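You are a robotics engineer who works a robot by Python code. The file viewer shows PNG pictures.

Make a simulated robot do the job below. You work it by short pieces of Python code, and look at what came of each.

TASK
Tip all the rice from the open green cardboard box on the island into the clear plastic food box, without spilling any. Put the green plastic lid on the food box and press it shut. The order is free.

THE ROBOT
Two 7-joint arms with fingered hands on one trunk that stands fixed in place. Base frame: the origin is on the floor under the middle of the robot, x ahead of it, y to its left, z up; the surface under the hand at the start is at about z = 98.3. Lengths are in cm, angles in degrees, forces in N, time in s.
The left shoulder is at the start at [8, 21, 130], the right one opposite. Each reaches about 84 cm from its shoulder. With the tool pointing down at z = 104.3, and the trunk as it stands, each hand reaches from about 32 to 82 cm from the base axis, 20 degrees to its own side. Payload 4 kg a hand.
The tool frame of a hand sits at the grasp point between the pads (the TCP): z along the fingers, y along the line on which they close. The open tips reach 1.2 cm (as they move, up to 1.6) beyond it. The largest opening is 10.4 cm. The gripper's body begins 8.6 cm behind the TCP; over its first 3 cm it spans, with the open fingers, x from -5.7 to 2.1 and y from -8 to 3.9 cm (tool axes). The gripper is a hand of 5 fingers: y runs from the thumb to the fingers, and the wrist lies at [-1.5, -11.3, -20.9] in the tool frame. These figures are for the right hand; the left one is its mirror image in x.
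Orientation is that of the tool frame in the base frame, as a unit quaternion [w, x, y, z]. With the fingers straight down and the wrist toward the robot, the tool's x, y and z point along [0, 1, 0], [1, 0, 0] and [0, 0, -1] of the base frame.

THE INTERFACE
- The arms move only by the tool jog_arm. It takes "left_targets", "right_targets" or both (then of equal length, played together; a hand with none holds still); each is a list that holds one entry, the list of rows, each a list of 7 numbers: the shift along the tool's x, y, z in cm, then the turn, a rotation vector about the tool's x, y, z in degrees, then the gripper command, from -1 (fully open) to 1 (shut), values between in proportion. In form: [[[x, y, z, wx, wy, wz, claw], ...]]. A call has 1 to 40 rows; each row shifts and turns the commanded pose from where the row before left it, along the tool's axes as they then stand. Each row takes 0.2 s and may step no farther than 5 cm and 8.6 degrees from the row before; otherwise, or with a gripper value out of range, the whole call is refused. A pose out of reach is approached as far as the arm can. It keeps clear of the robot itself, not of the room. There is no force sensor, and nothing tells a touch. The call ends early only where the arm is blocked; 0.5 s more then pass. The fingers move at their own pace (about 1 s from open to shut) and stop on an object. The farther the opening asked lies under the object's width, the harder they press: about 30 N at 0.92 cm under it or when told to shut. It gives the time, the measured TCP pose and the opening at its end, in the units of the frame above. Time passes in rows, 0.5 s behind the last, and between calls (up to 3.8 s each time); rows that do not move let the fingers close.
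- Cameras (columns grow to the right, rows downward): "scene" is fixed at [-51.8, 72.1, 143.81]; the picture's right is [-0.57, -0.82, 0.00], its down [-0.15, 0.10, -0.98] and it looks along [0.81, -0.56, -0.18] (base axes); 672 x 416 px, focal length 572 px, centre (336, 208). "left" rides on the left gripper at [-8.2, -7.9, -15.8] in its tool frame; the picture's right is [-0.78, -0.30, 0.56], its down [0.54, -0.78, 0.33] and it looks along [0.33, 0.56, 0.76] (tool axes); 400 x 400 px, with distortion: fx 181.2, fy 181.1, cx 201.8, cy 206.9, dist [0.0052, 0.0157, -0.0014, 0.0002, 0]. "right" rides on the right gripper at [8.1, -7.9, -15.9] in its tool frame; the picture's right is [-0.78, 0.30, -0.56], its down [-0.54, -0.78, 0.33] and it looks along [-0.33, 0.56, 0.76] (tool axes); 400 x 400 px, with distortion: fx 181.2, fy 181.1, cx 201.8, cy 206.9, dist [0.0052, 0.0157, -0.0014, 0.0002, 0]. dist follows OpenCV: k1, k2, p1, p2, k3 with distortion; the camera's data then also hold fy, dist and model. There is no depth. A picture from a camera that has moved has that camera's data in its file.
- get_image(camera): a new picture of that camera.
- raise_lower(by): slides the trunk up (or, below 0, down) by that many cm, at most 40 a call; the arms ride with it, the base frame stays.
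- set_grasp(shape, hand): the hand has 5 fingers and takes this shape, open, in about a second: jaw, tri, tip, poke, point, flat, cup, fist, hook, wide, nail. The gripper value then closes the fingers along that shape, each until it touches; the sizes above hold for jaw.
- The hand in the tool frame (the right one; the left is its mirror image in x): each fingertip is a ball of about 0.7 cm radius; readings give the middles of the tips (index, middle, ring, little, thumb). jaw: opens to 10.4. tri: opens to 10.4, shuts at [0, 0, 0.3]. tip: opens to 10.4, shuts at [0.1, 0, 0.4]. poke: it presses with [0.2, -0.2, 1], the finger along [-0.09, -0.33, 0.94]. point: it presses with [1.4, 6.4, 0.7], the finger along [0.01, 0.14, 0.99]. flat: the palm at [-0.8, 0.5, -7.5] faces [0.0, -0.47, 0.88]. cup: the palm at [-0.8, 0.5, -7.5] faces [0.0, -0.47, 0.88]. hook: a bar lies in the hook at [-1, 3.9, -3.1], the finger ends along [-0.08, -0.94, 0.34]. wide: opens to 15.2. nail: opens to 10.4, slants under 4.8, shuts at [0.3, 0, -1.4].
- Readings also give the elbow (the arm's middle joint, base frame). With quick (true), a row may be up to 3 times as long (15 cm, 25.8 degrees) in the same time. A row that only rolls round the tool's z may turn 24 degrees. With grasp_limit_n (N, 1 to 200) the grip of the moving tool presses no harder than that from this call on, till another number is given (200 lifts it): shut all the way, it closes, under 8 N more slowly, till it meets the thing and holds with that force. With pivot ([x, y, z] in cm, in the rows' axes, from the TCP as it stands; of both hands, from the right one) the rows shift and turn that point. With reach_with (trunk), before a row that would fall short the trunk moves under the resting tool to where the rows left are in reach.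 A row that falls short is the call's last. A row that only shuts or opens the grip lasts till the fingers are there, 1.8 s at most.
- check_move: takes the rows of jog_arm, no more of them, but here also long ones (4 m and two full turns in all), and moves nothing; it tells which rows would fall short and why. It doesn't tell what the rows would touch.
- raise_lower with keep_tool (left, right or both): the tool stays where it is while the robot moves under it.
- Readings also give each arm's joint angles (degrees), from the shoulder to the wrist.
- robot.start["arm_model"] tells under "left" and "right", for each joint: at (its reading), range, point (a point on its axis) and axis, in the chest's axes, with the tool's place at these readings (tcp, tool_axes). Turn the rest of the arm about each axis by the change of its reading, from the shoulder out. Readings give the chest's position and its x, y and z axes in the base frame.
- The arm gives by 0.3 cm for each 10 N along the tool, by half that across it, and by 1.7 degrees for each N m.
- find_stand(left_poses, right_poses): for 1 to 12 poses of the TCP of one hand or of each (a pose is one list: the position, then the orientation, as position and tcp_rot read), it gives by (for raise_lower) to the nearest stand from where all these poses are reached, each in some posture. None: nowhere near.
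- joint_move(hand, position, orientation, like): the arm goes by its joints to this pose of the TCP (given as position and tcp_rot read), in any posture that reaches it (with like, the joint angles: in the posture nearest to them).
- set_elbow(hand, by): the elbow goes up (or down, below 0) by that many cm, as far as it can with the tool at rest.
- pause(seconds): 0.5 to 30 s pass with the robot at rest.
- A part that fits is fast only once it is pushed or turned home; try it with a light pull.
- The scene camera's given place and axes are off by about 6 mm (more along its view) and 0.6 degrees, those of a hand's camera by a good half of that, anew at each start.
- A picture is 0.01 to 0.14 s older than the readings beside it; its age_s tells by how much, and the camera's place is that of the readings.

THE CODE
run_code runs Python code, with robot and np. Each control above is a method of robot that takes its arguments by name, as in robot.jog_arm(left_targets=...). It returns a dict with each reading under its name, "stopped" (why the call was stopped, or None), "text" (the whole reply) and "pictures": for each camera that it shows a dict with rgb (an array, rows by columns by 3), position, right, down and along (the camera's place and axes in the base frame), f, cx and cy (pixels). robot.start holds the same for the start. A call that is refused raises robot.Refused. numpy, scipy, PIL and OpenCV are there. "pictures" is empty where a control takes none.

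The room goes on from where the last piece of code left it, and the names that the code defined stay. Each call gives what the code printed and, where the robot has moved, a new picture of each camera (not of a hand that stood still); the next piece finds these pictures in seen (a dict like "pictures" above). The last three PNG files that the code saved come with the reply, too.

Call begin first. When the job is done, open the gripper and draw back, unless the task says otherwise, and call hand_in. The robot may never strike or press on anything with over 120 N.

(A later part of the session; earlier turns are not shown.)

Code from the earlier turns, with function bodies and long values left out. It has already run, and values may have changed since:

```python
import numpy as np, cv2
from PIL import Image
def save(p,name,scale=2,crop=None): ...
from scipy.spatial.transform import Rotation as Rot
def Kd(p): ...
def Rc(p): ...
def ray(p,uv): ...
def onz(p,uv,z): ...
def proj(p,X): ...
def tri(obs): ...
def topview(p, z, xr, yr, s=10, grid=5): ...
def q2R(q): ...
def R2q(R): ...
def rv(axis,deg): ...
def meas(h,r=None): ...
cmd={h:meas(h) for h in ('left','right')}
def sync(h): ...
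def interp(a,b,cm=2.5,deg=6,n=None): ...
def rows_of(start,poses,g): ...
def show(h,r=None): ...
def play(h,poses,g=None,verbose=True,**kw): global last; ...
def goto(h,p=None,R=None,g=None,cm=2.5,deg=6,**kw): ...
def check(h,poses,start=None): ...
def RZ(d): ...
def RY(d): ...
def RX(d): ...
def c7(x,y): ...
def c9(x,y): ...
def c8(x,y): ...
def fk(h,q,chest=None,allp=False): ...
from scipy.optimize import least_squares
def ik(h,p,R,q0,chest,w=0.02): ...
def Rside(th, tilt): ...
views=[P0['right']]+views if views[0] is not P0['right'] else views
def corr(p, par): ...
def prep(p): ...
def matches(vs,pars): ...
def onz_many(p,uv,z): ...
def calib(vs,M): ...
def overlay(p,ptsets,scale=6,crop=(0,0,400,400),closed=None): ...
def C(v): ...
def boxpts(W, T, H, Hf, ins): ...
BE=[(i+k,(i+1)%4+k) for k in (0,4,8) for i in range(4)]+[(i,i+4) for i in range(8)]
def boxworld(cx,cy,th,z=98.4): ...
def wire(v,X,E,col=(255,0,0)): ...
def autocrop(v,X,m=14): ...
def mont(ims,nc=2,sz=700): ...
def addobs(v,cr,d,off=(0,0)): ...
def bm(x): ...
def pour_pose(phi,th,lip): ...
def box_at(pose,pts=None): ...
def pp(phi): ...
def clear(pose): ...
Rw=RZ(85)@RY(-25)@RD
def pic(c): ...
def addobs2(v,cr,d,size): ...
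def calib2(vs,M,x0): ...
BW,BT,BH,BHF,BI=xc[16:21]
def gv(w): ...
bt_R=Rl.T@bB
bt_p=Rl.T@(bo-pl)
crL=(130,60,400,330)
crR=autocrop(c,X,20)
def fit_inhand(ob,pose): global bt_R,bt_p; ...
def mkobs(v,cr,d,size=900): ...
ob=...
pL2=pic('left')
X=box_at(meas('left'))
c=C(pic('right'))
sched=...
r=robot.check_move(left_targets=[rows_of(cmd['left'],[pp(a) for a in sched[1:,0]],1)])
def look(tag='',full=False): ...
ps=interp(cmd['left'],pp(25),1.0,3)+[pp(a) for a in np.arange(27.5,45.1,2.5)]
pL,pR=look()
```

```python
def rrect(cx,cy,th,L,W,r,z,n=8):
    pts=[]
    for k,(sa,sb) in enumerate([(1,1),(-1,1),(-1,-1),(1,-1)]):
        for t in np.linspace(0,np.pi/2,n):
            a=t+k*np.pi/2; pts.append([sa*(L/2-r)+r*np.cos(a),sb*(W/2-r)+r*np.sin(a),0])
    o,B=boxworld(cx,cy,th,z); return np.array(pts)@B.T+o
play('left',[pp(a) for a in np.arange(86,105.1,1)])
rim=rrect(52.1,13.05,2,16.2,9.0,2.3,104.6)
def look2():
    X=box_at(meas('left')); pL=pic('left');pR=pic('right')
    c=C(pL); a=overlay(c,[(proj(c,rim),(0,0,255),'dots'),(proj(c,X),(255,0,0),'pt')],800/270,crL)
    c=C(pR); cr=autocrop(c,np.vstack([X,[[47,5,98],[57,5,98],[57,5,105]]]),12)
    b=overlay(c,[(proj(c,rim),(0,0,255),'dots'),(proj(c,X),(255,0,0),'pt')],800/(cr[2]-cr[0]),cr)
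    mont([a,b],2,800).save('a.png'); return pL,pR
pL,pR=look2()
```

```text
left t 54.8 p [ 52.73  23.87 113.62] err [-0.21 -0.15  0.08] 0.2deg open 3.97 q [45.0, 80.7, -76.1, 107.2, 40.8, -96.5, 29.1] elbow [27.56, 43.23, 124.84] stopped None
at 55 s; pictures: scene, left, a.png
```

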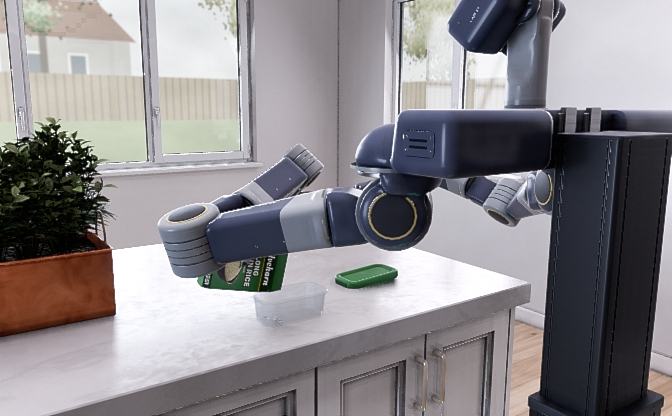

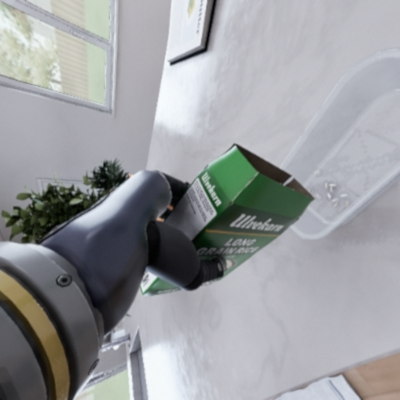

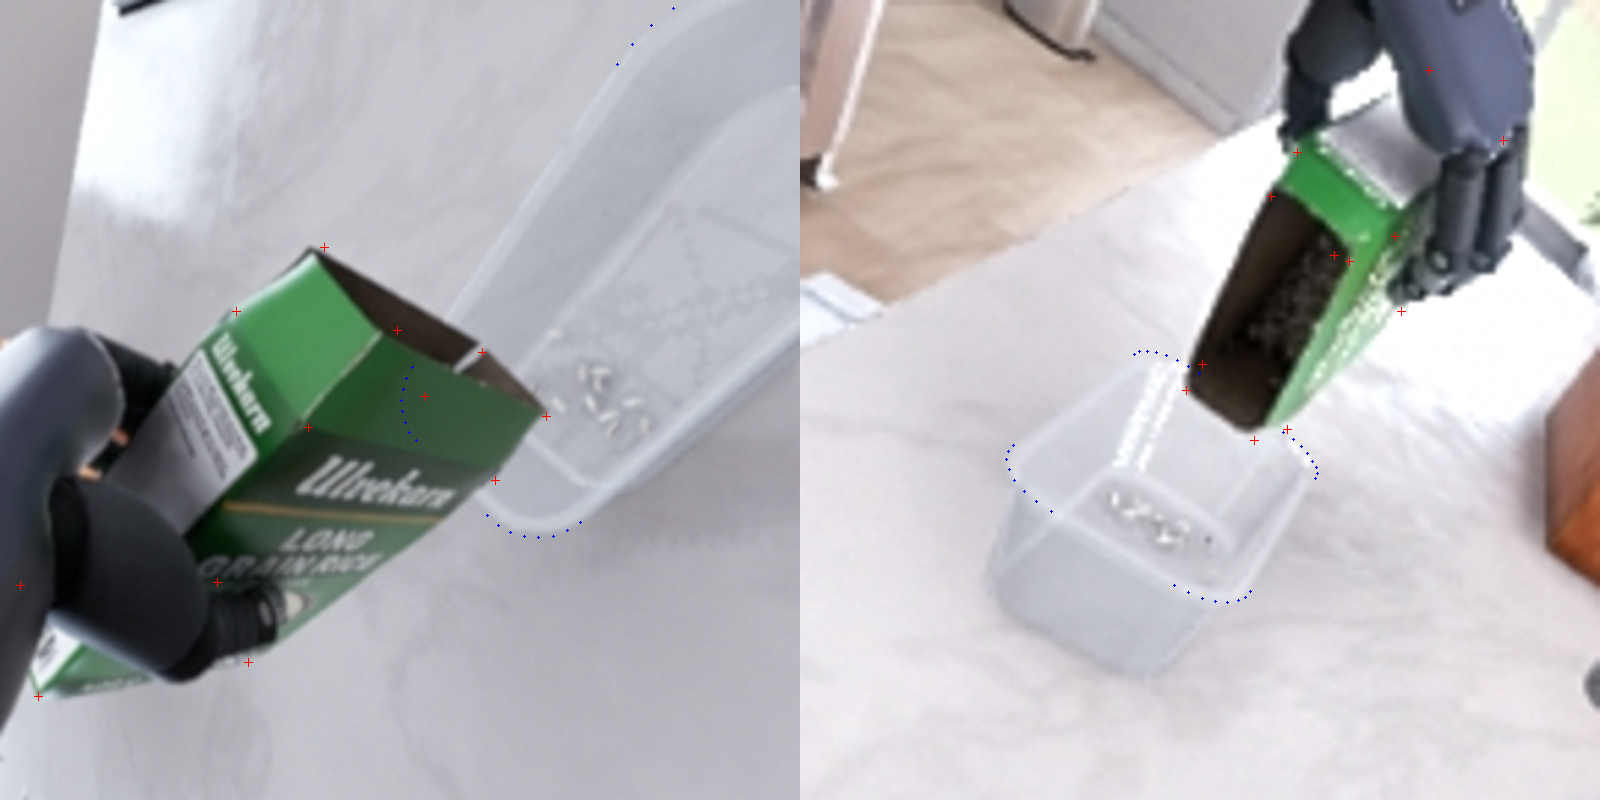

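```python
sched=np.array([[90,8,52.3,16.5,106.8],[105,8,52.3,16.5,105.6],[112,6,52.4,15.5,105.0],[120,6,52.4,15.0,104.5],[135,6,52.4,15,104.3],[150,10,52.4,15.8,104.3],[165,14,52.5,16.5,104.6]])
print([ (float(a),*map(float,clear(pp(a)))) for a in sched[1:,0]])
play('left',[pp(a) for a in np.arange(105.5,118.1,0.5)])
pL,pR=look2()
```

```text
[(105.0, 7.2, 1.4), (112.0, 6.6, 1.5), (120.0, 6.1, 1.4), (135.0, 5.9, 1.7), (150.0, 5.9, 1.8), (165.0, 6.2, 1.9)]
left t 62.5 p [ 52.49  20.24 114.26] err [-0.08 -0.45  0.21] 0.3deg open 3.97 q [31.0, 84.6, -83.6, 104.0, 33.8, -107.9, 35.1] elbow [32.37, 38.0, 127.28] stopped None
at 63 s; pictures: scene, left, a.png
```

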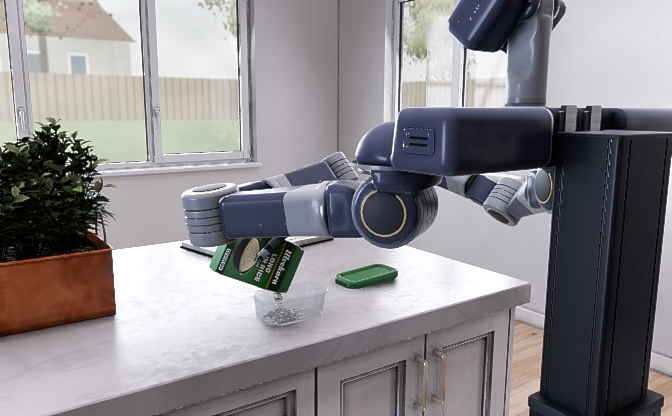

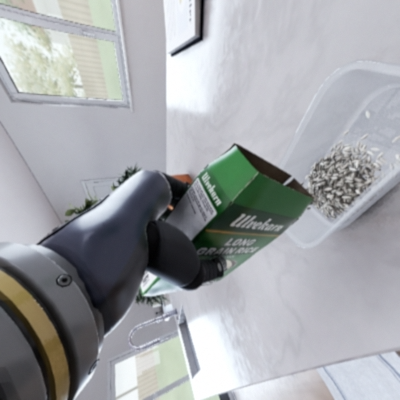

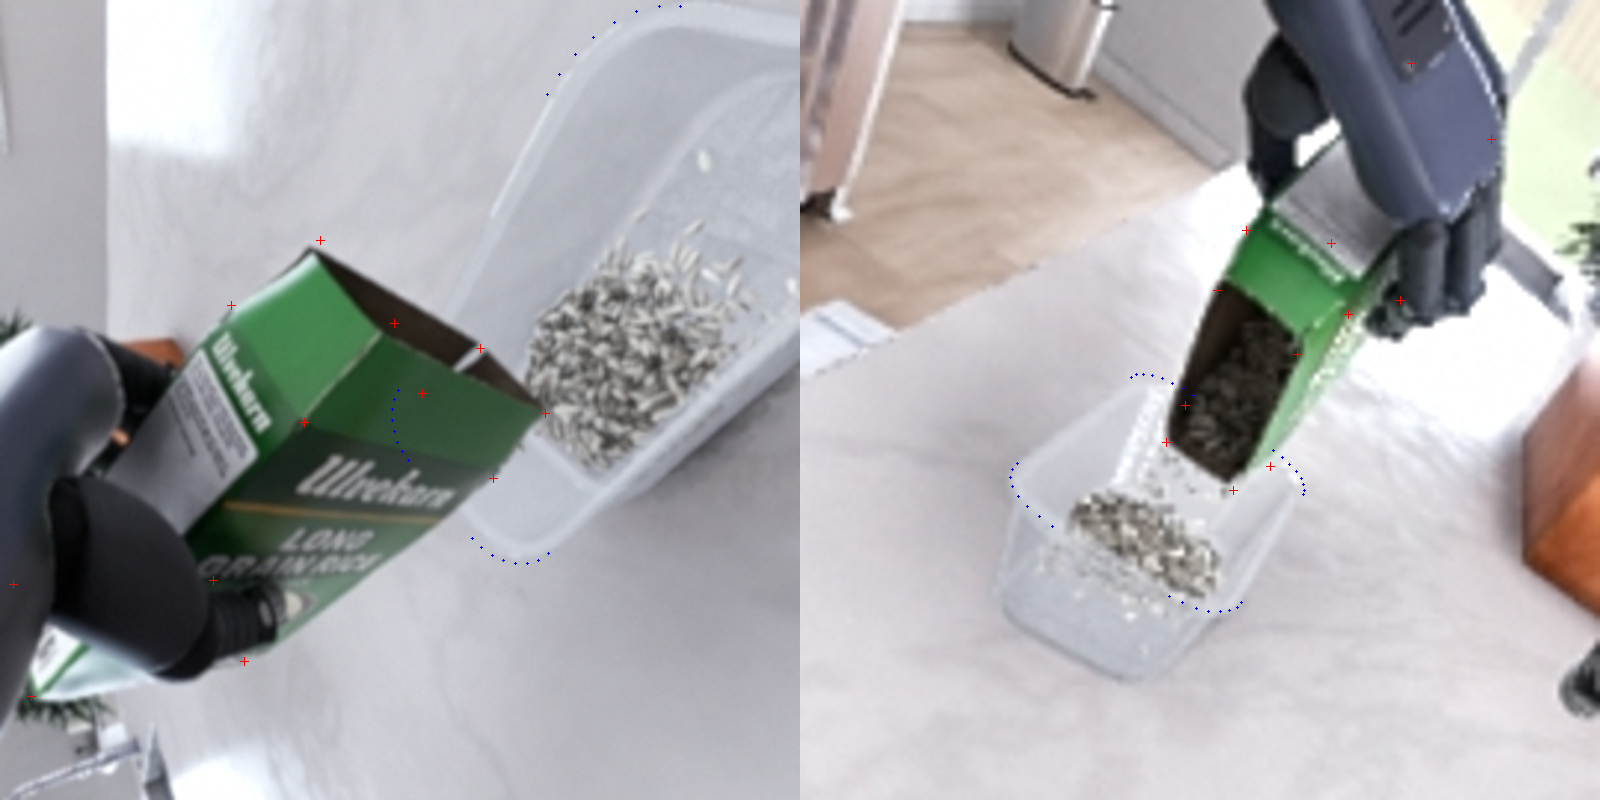

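```python
sched=np.array([[112,6,52.4,15.5,105.0],[118,6,52.4,15.125,104.625],[124,9,52.4,13.8,104.6],[130,12,52.4,13.2,104.6],[140,15,52.5,13.8,104.8],[150,16,52.5,15,105],[165,18,52.6,16.5,105.2]])
print([ (float(a),*map(float,clear(pp(a)))) for a in sched[1:,0]])
r=robot.check_move(left_targets=[rows_of(cmd['left'],[pp(a) for a in np.arange(120,166,3)],1)]);print(r['text'][:400])
if 'every row' in r['text']:
    play('left',[pp(a) for a in np.arange(118.33,130.1,1/3)])
    pL,pR=look2()
```

```text
[(118.0, 6.2, 1.4), (124.0, 6.2, 1.5), (130.0, 6.2, 1.6), (140.0, 6.4, 1.8), (150.0, 6.6, 1.9), (165.0, 6.8, 2.0)]
every row is in reach
left fingertips at the last pose, as now bent (base frame): [[54.1, 12.9, 115.0], [54.1, 12.9, 116.7], [54.0, 12.5, 118.3], [53.7, 11.4, 119.9], [48.7, 14.6, 116.1]]
left t 74.1 p [ 52.51  16.46 115.  ] err [-0.21 -0.22  0.02] 0.3deg open 4.01 q [20.6, 88.9, -90.7, 102.1, 31.2, -111.7, 33.9] elbow [35.15, 33.24, 129.17] stopped None
at 74 s; pictures: scene, left, a.png
```

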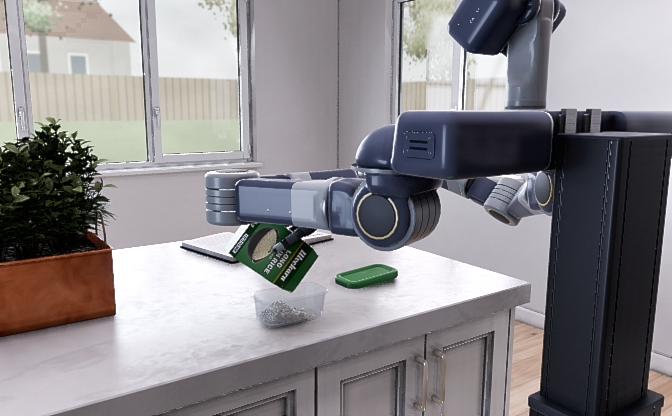

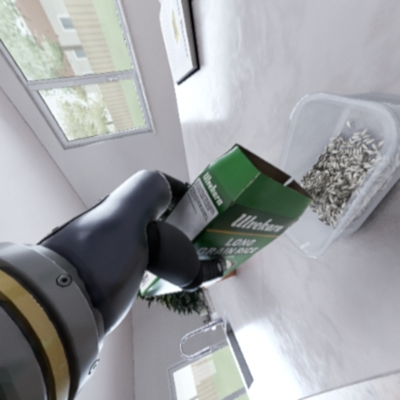

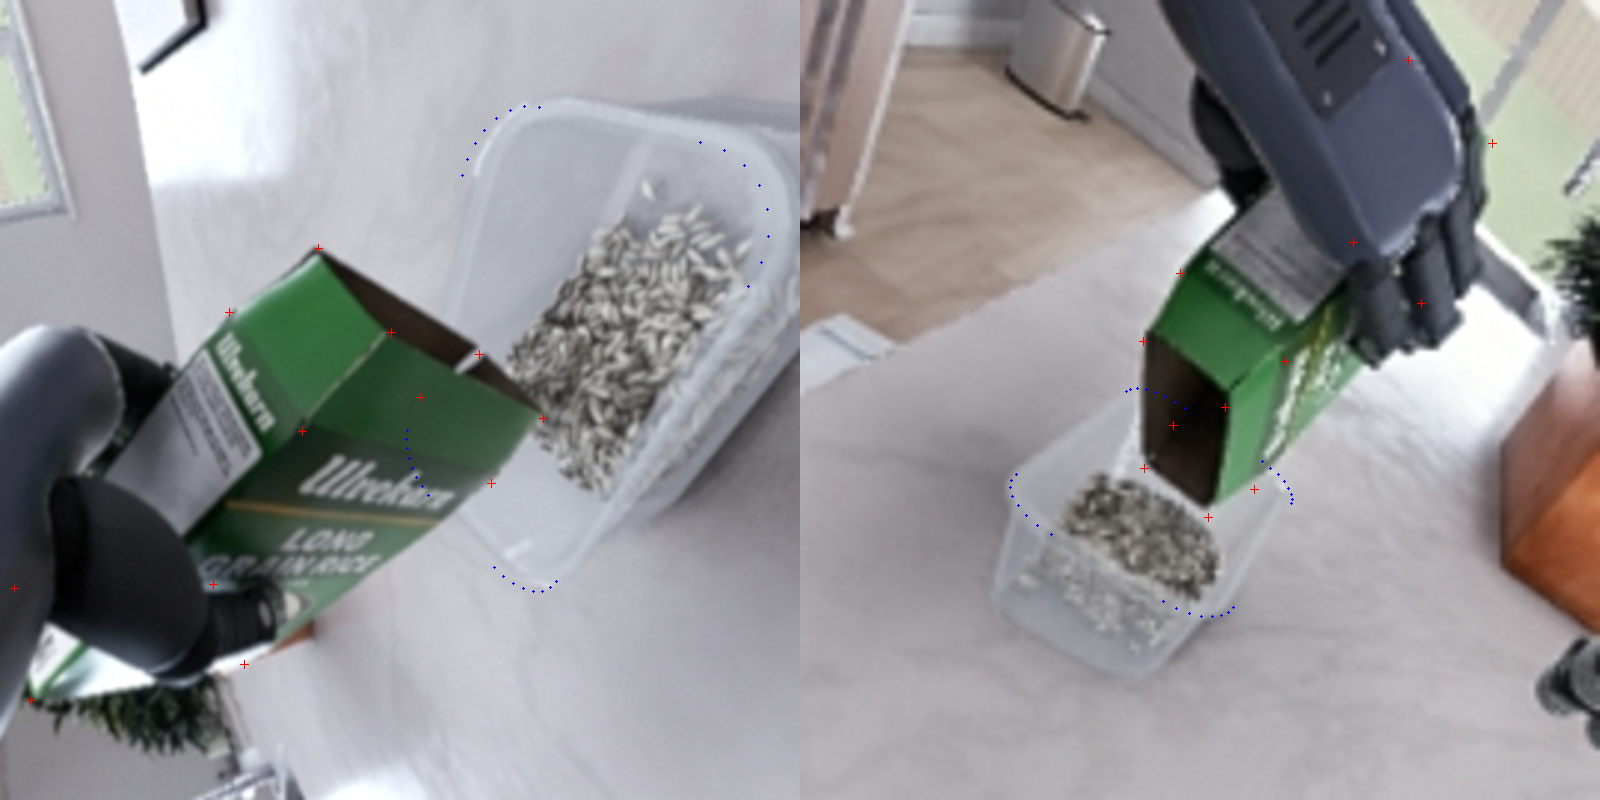

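```python
play('left',[pp(a) for a in np.arange(131,146.1,1)])
pa=pic('left')
play('left',[pp(a) for a in np.arange(147,162.1,1)])
robot.pause(seconds=1.5)
pL,pR=look2()
```

```text
left t 77.5 p [ 52.1   14.64 115.97] err [-0.14 -0.45  0.12] 0.3deg open 4.0 q [7.9, 103.7, -112.4, 100.0, 42.1, -110.1, 43.5] elbow [36.65, 26.79, 137.92] stopped None
left t 81.5 p [ 51.39  13.67 115.94] err [-0.03 -0.22  0.14] 0.3deg open 3.93 q [-3.1, 103.0, -126.2, 97.5, 39.9, -115.8, 44.2] elbow [37.15, 21.11, 137.74] stopped None
at 83 s; pictures: scene, left, a.png
```

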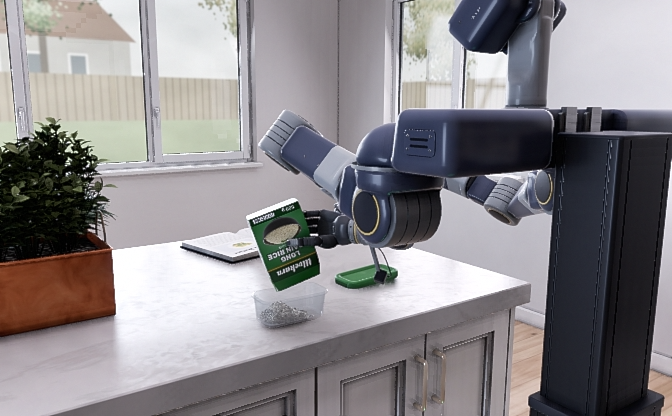

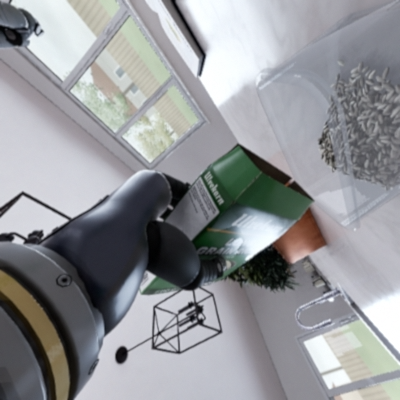

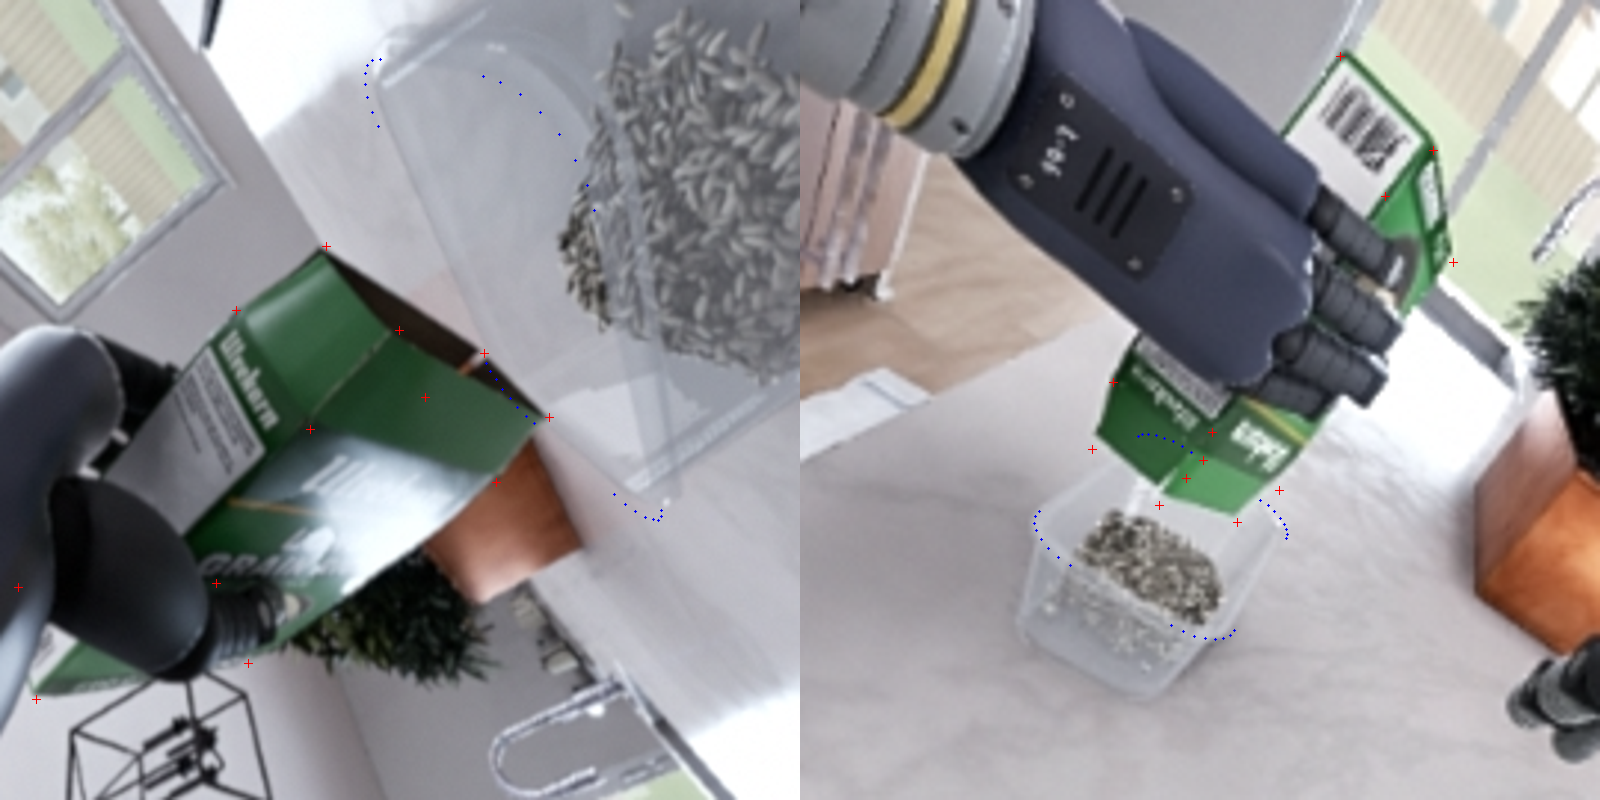

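```python
p0,R0=pp(160)
ps=[(p0,R0)]
for i in range(4): ps+=[(p0+[0,0,1.2],R0),(p0,R0)]
play('left',ps)
robot.pause(seconds=1)
sched=np.array([[45,10,52.4,17.5,115],[65,8,52.3,16.5,111.5],[80,6,52.3,15.5,109.5],[90,6,52.3,15,108.5],[105,6,52.3,14.5,107],[118,7,52.4,14,106],[130,12,52.4,13.5,105.2],[140,15,52.5,13.8,105],[150,16,52.5,15,105],[165,18,52.6,16.5,105.2]])
play('left',[pp(a) for a in np.arange(158,79,-2.5)])
pL,pR=look2()
def bright(p,cr,scale=8,gam=0.45):
    im=np.array(Image.fromarray(p['rgb']).crop(cr).resize((int((cr[2]-cr[0])*scale),int((cr[3]-cr[1])*scale)),Image.BICUBIC))
    return (255*(im/255.)**gam).astype(np.uint8)
X=box_at(meas('left'));cr=autocrop(C(pR),X,6);Image.fromarray(bright(pR,cr,900/(cr[2]-cr[0]))).save('b.png')
```

```text
left t 85.2 p [ 51.42  13.81 115.98] err [-0.11 -0.23  0.12] 0.5deg open 3.93 q [-2.1, 103.8, -124.7, 97.7, 40.8, -115.2, 43.9] elbow [36.77, 21.4, 138.26] stopped None
left t 93.7 p [ 52.84  25.19 113.63] err [-0.11 -0.42  0.08] 0.4deg open 3.93 q [61.1, 90.1, -80.3, 103.4, 68.4, -70.6, 32.4] elbow [20.79, 48.06, 129.8] stopped None
at 94 s; pictures: scene, left, a.png, b.png
```

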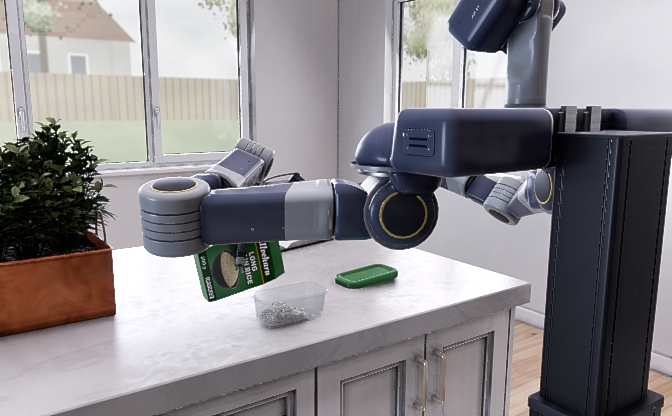

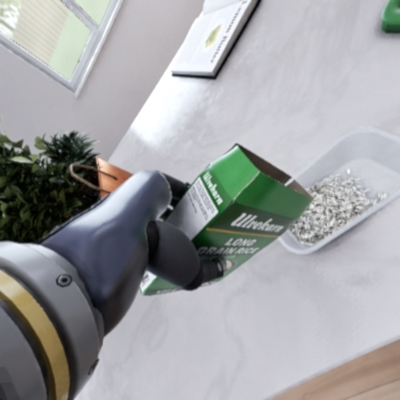

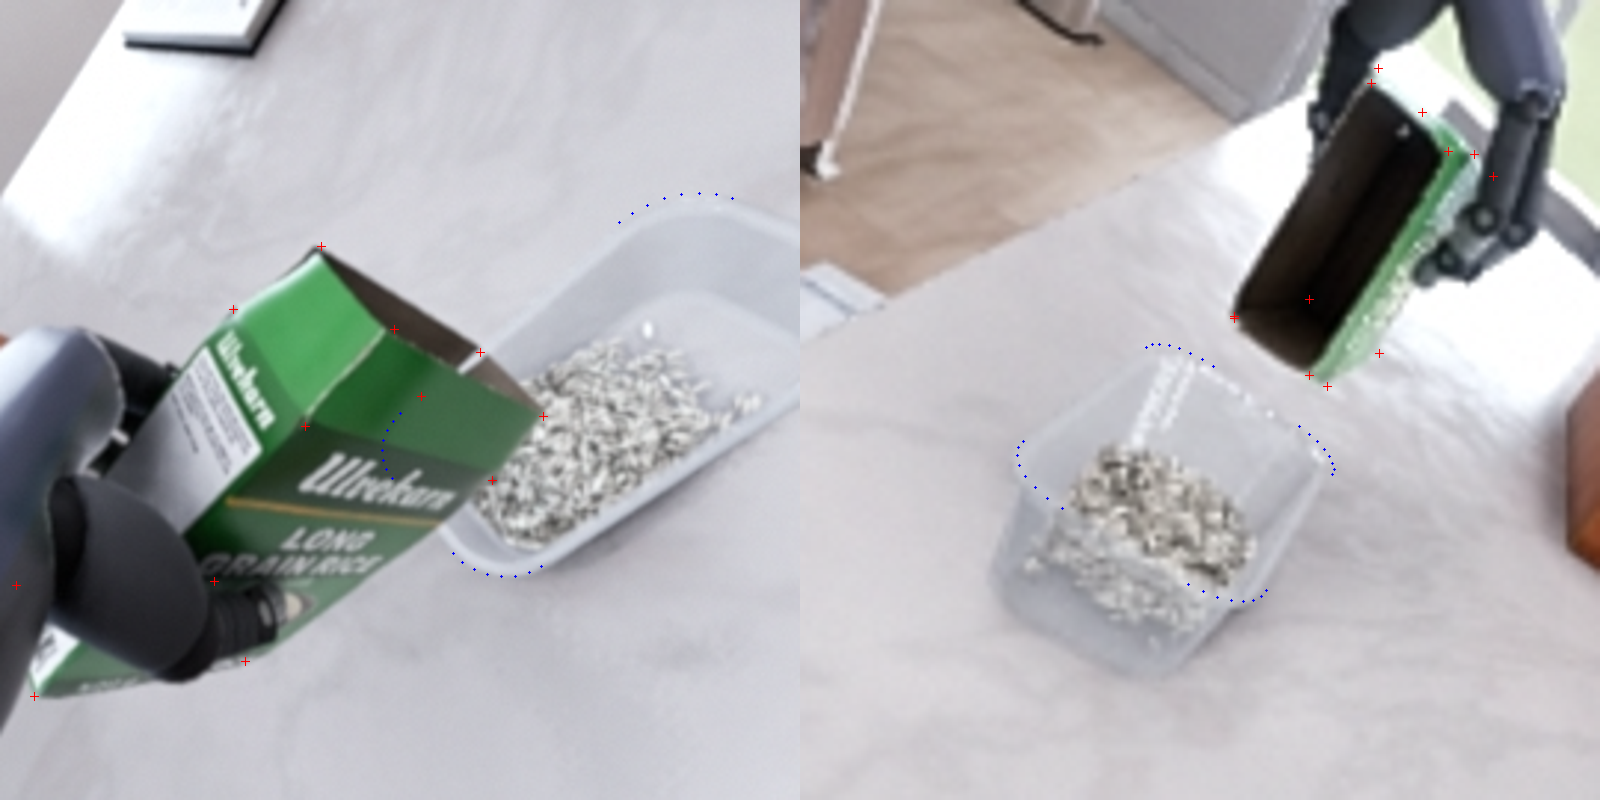

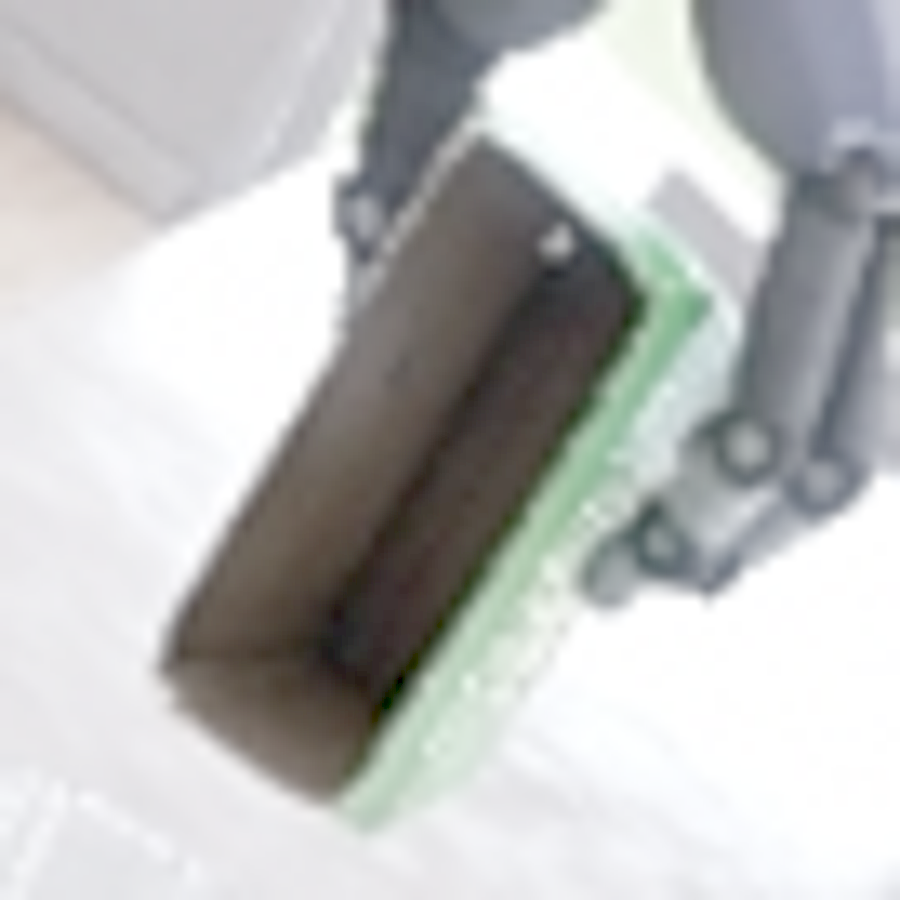

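```python
goto('right',[57,-1,113],Rw,cm=1.5)
pR=pic('right');views.append(pR)
X=box_at(meas('left'));cr=autocrop(C(pR),X,6);Image.fromarray(bright(pR,cr,900/(cr[2]-cr[0]),0.55)).save('b.png')
```

```text
right t 96.2 p [ 56.77  -0.91 113.11] err [-0.23  0.09  0.11] 0.4deg open 10.36 q [26.8, 68.4, -59.2, 65.5, 108.0, -71.0, -58.6] elbow [31.65, -35.11, 118.1] stopped None
at 96 s; pictures: scene, right, b.png
```

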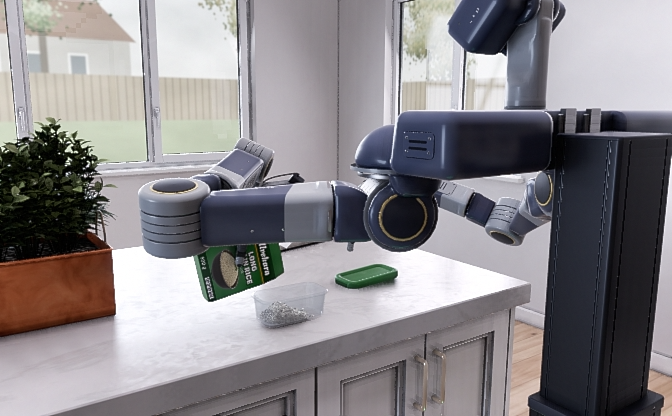

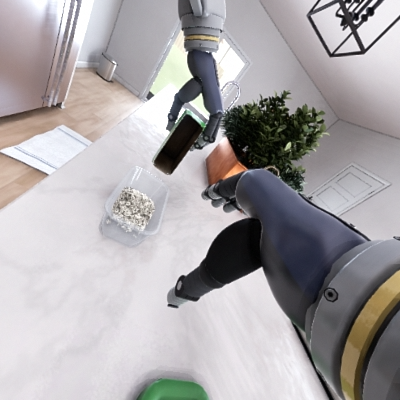

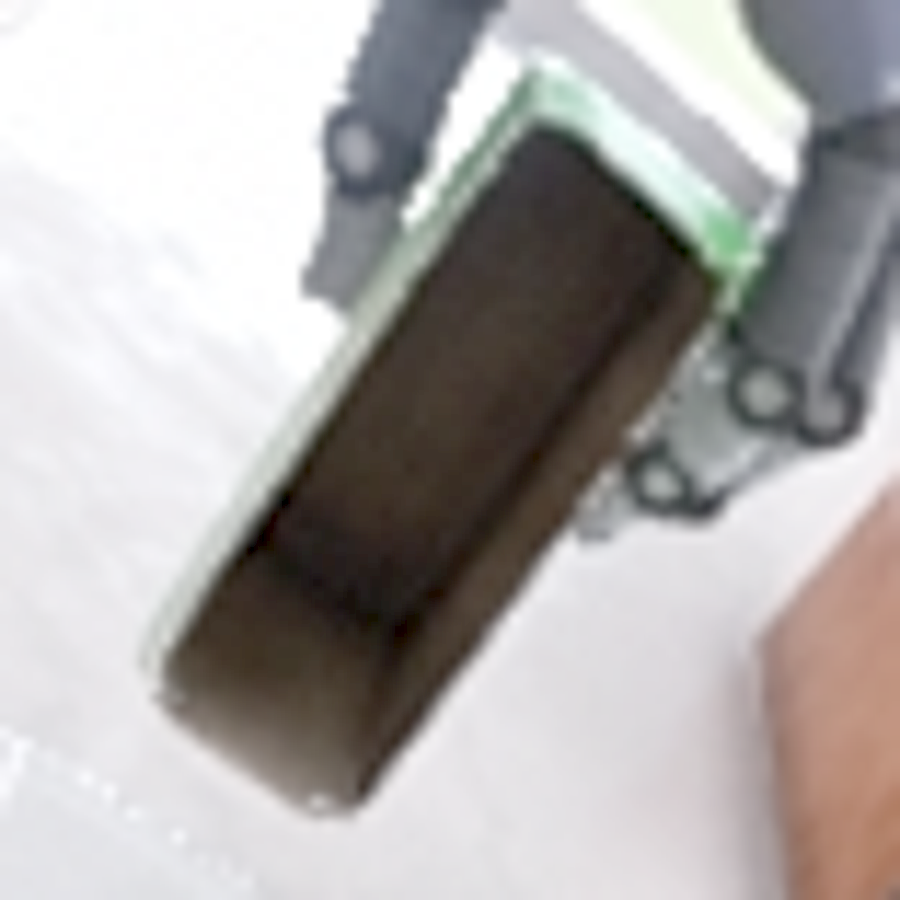

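```python
play('left',[pp(a) for a in (78,76,74,72)])
goto('right',[60.5,-1,113],Rw,cm=1.5)
pR=pic('right');views.append(pR)
X=box_at(meas('left'));cr=autocrop(C(pR),X,6);Image.fromarray(bright(pR,cr,900/(cr[2]-cr[0]),0.55)).save('b.png')
```

```text
left t 97.3 p [ 52.99  26.18 113.23] err [-0.21 -0.47  0.11] 0.3deg open 3.97 q [65.2, 86.0, -77.9, 99.8, 75.7, -67.0, 25.0] elbow [18.85, 49.15, 127.61] stopped None
right t 98.3 p [ 60.48  -0.76 113.  ] err [-0.02  0.24  0.  ] 0.3deg open 10.36 q [20.8, 71.6, -56.6, 52.6, 109.5, -73.4, -64.9] elbow [33.84, -32.62, 119.48] stopped None
at 98 s; pictures: scene, right, left, b.png
```

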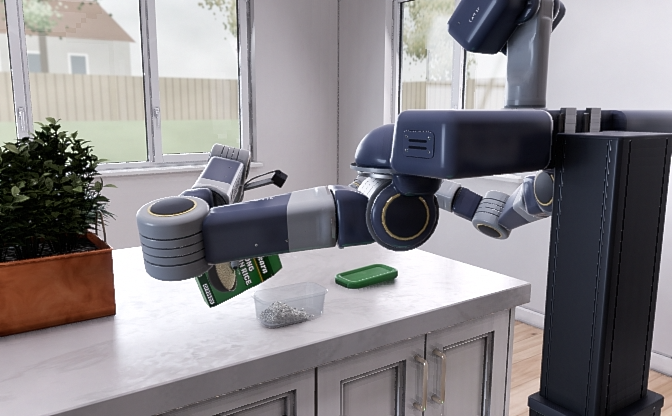

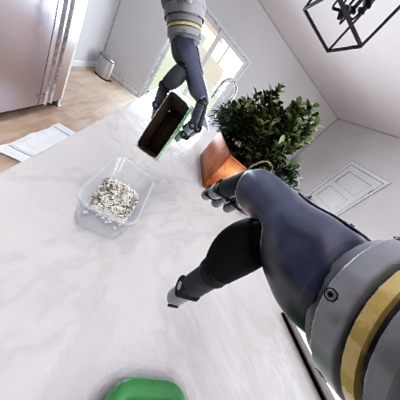

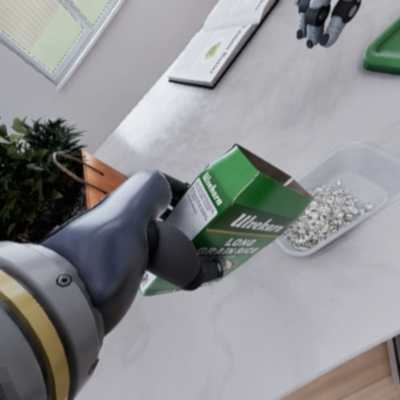

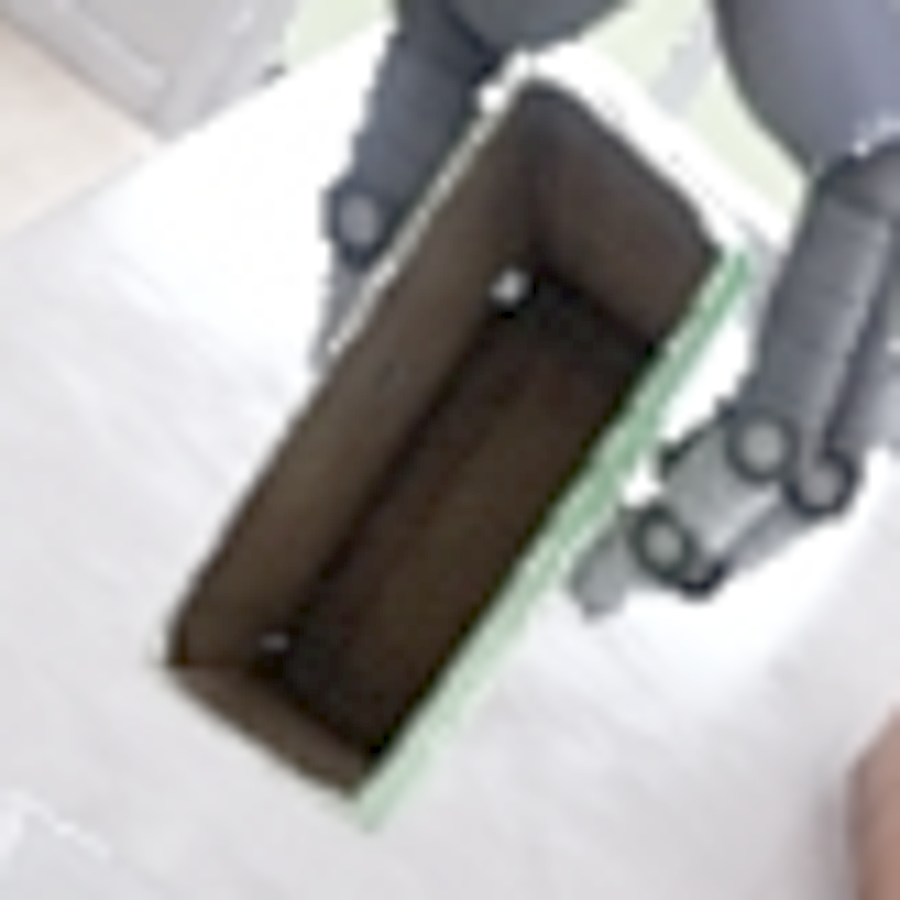

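```python
goto('right',[60,-12,114],Rw,cm=2.5)
def upright(cx,cy,z,th):
    o,B=boxworld(cx,cy,th,z); R=B@bt_R.T; return o-R@bt_p,R
ps=[pp(a) for a in np.arange(69,44,-3)]
ps+=interp(ps[-1],upright(50,32,102.5,20),1.5,3.5)
ps+=interp(ps[-1],upright(44.3,30.5,100.5,24),1.0,3)
r=robot.check_move(left_targets=[rows_of(cmd['left'],ps[:40],1)]);print(r['text'][:200],len(ps), min(clear(p)[0] for p in ps),min(clear(p)[1] for p in ps))
play('left',ps)
pL=pic('left');pR=pic('right');X=box_at(meas('left'))
c=C(pL); Image.fromarray(overlay(c,wire(c,X,BE),900/270,crL)).save('a.png')
c=C(pR);crR=autocrop(c,X,20); Image.fromarray(overlay(c,wire(c,X,BE),900/(crR[2]-crR[0]),crR)).save('b.png');print(crR,X)
```

```text
right t 100.2 p [ 59.99 -11.88 113.89] err [-0.01  0.12 -0.11] 0.3deg open 10.36 q [31.8, 72.8, -55.2, 51.0, 113.2, -84.3, -71.0] elbow [31.22, -37.01, 119.9] stopped None
every row is in reach
left fingertips at the last pose, as now bent (base frame): [[46.7, 29.3, 109.1], [46.9, 29.7, 107.5], [47.2, 30.3, 106.0], [47.9, 31.8, 104.7], [41.7, 31.9, 108.2]] 30 2.1 3.4
left t 106.8 p [ 43.9   31.08 108.27] err [-0.36 -0.33 -0.06] 0.3deg open 3.98 q [71.3, 53.6, -64.0, 55.5, 126.6, -99.7, -16.9] elbow [13.91, 43.74, 111.75] stopped None
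(74, 42, 190, 158) [[ 39.71  26.12 100.43]
 [ 43.71  24.32 100.43]
 [ 48.19  34.23 100.45]
 [ 44.18  36.03 100.44]
 [ 39.69  26.11 114.88]
 [ 43.69  24.3  114.89]
 [ 48.16  34.22 114.9 ]
 [ 44.16  36.02 114.9 ]
 [ 40.39  26.38 117.59]
 [ 43.42  25.01 117.6 ]
 [ 47.45  33.95 117.61]
 [ 44.43  35.31 117.61]]
at 107 s; pictures: scene, right, left, a.png, b.png
```

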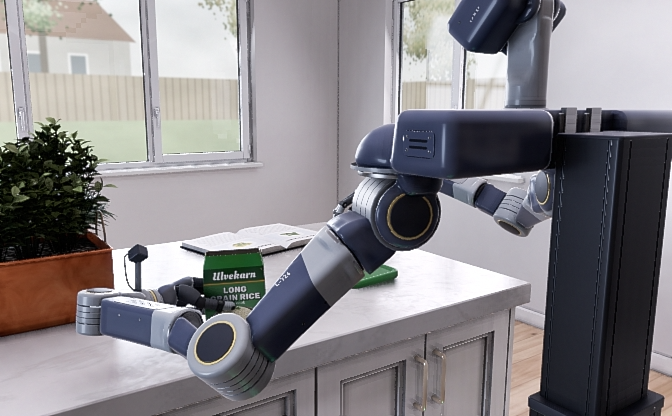

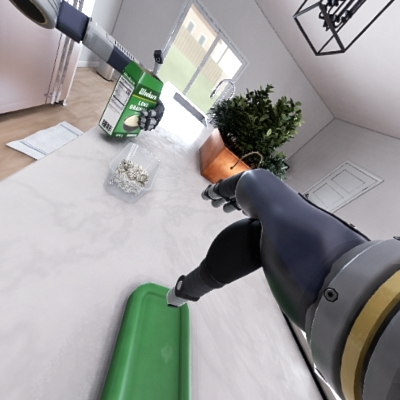

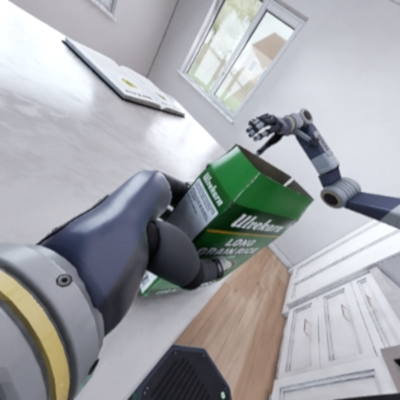

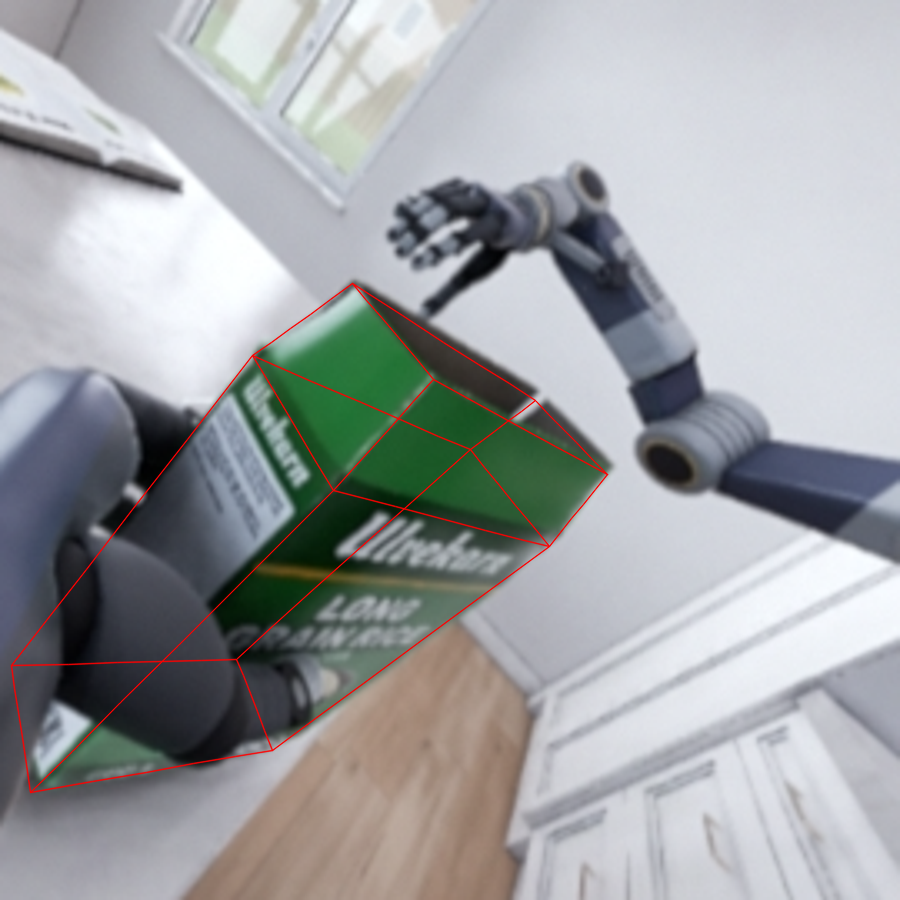

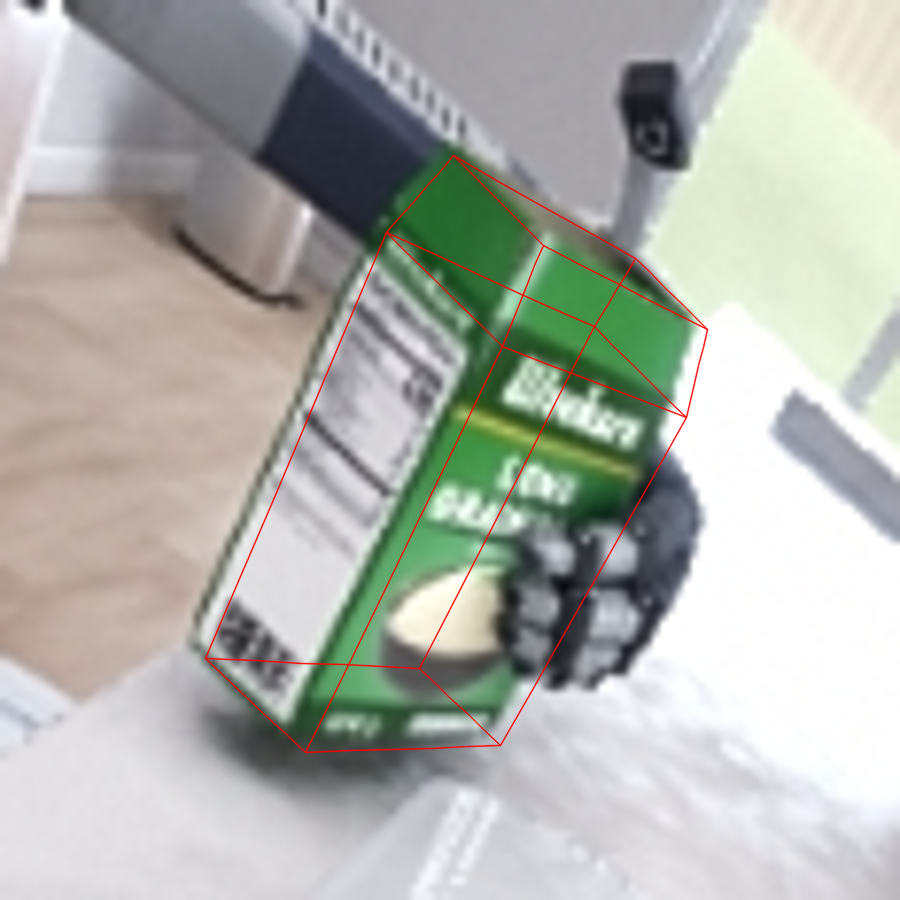

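```python
goto('left',cmd['left'][0]+[0.2,0,-2.15],cm=0.3)
pL=pic('left');pR=pic('right');X=box_at(meas('left'))
c=C(pL); Image.fromarray(overlay(c,wire(c,X,BE),900/270,crL)).save('a.png')
c=C(pR); Image.fromarray(overlay(c,wire(c,X,BE),900/(crR[2]-crR[0]),crR)).save('b.png');print(X[:4])
```

```text
left t 108.7 p [ 44.32  30.98 106.31] err [-0.14 -0.43  0.13] 0.4deg open 3.98 q [69.3, 52.7, -63.9, 51.5, 125.5, -100.0, -20.4] elbow [14.62, 43.34, 111.07] stopped None
[[40.16 26.02 98.46]
 [44.16 24.21 98.48]
 [48.64 34.12 98.5 ]
 [44.64 35.93 98.48]]
at 109 s; pictures: scene, left, a.png, b.png
```

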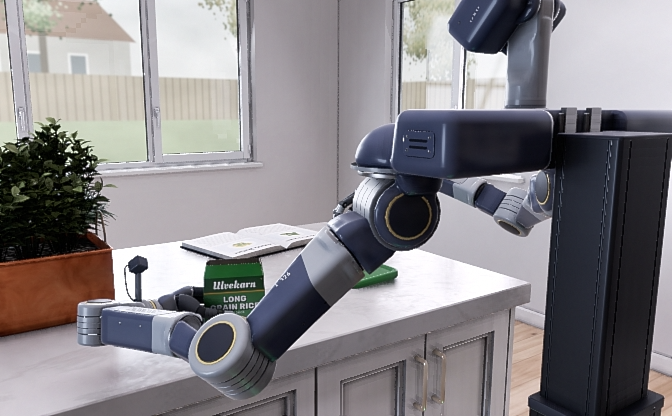

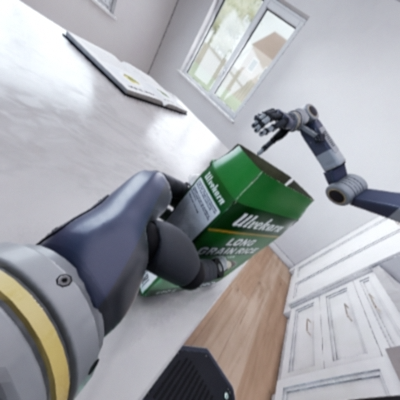

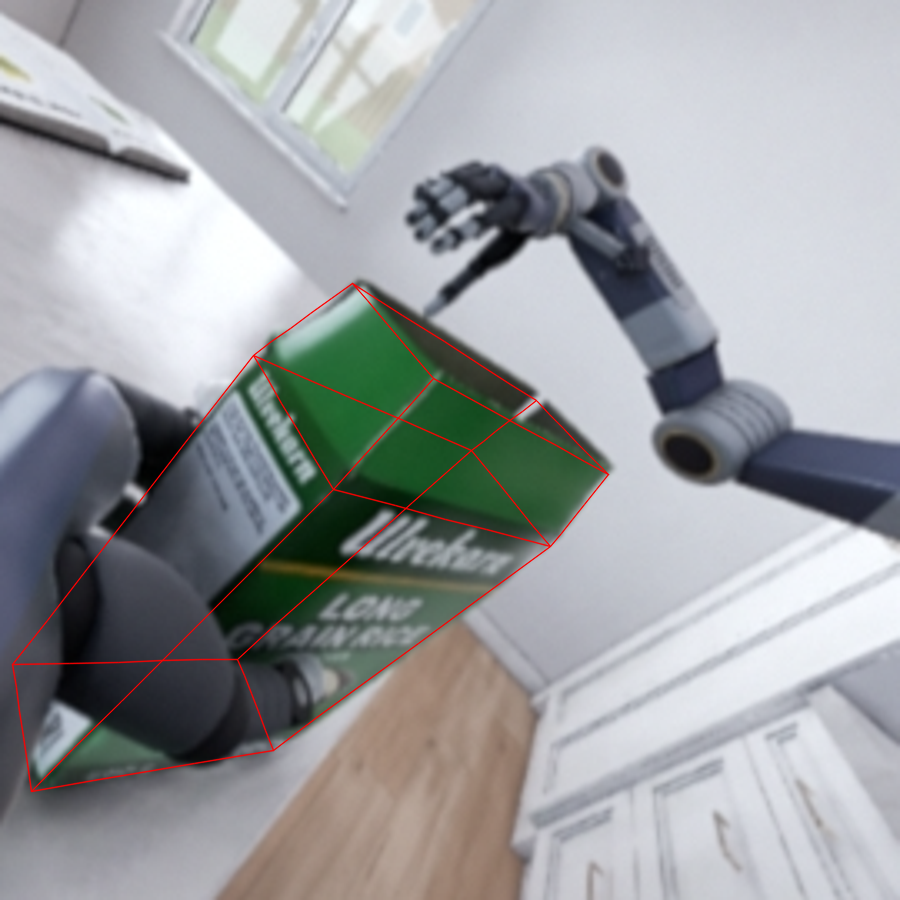

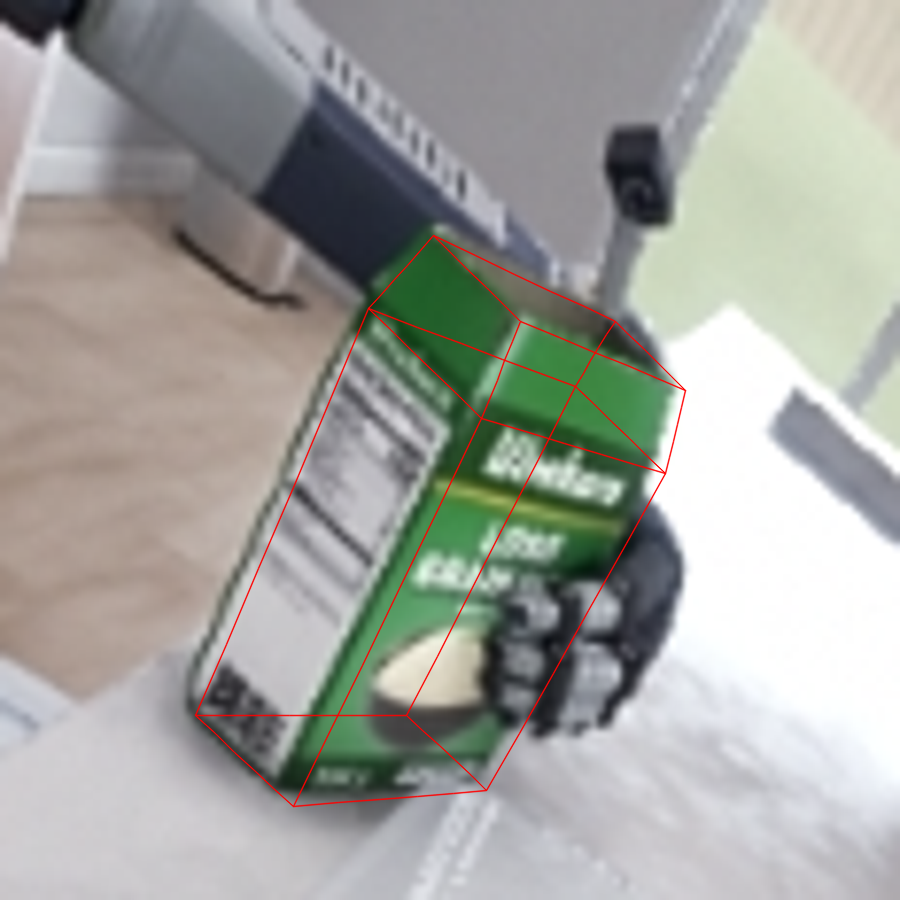

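```python
goto('left',cmd['left'][0]+[0,0,-0.15],cm=0.3)
play('left',[cmd['left']]*14,g=[gv(w) for w in np.linspace(3.6,10.4,14)])
pa=pic('left');save(pa,'a.png',2)
p0,R0=cmd['left']; u=boxworld(0,0,24)[1][:,0]
r=robot.check_move(left_targets=[rows_of(cmd['left'],[(p0+6.5*u+[0,0,2],R0),(p0+7*u+[0,0,16],Rside(24,28))],-1)]);print(r['text'][:300])
```

```text
left t 109.2 p [ 44.32  31.01 106.26] err [-0.14 -0.4   0.23] 0.4deg open 3.98 q [69.1, 52.7, -63.8, 51.1, 125.5, -100.2, -20.7] elbow [14.62, 43.34, 111.07] stopped None
left t 118.6 p [ 44.43  31.08 106.09] err [-0.03 -0.33  0.06] 0.3deg open 9.63 q [69.1, 52.7, -63.9, 50.9, 125.4, -100.2, -20.7] elbow [14.62, 43.34, 111.07] stopped None
every row is in reach
left fingertips at the last pose, as now bent (base frame): [[52.4, 34.5, 122.6], [52.7, 35.1, 121.0], [53.1, 36.1, 119.8], [53.9, 38.4, 119.3], [41.7, 39.8, 122.1]]
at 119 s; pictures: scene, left, a.png
```

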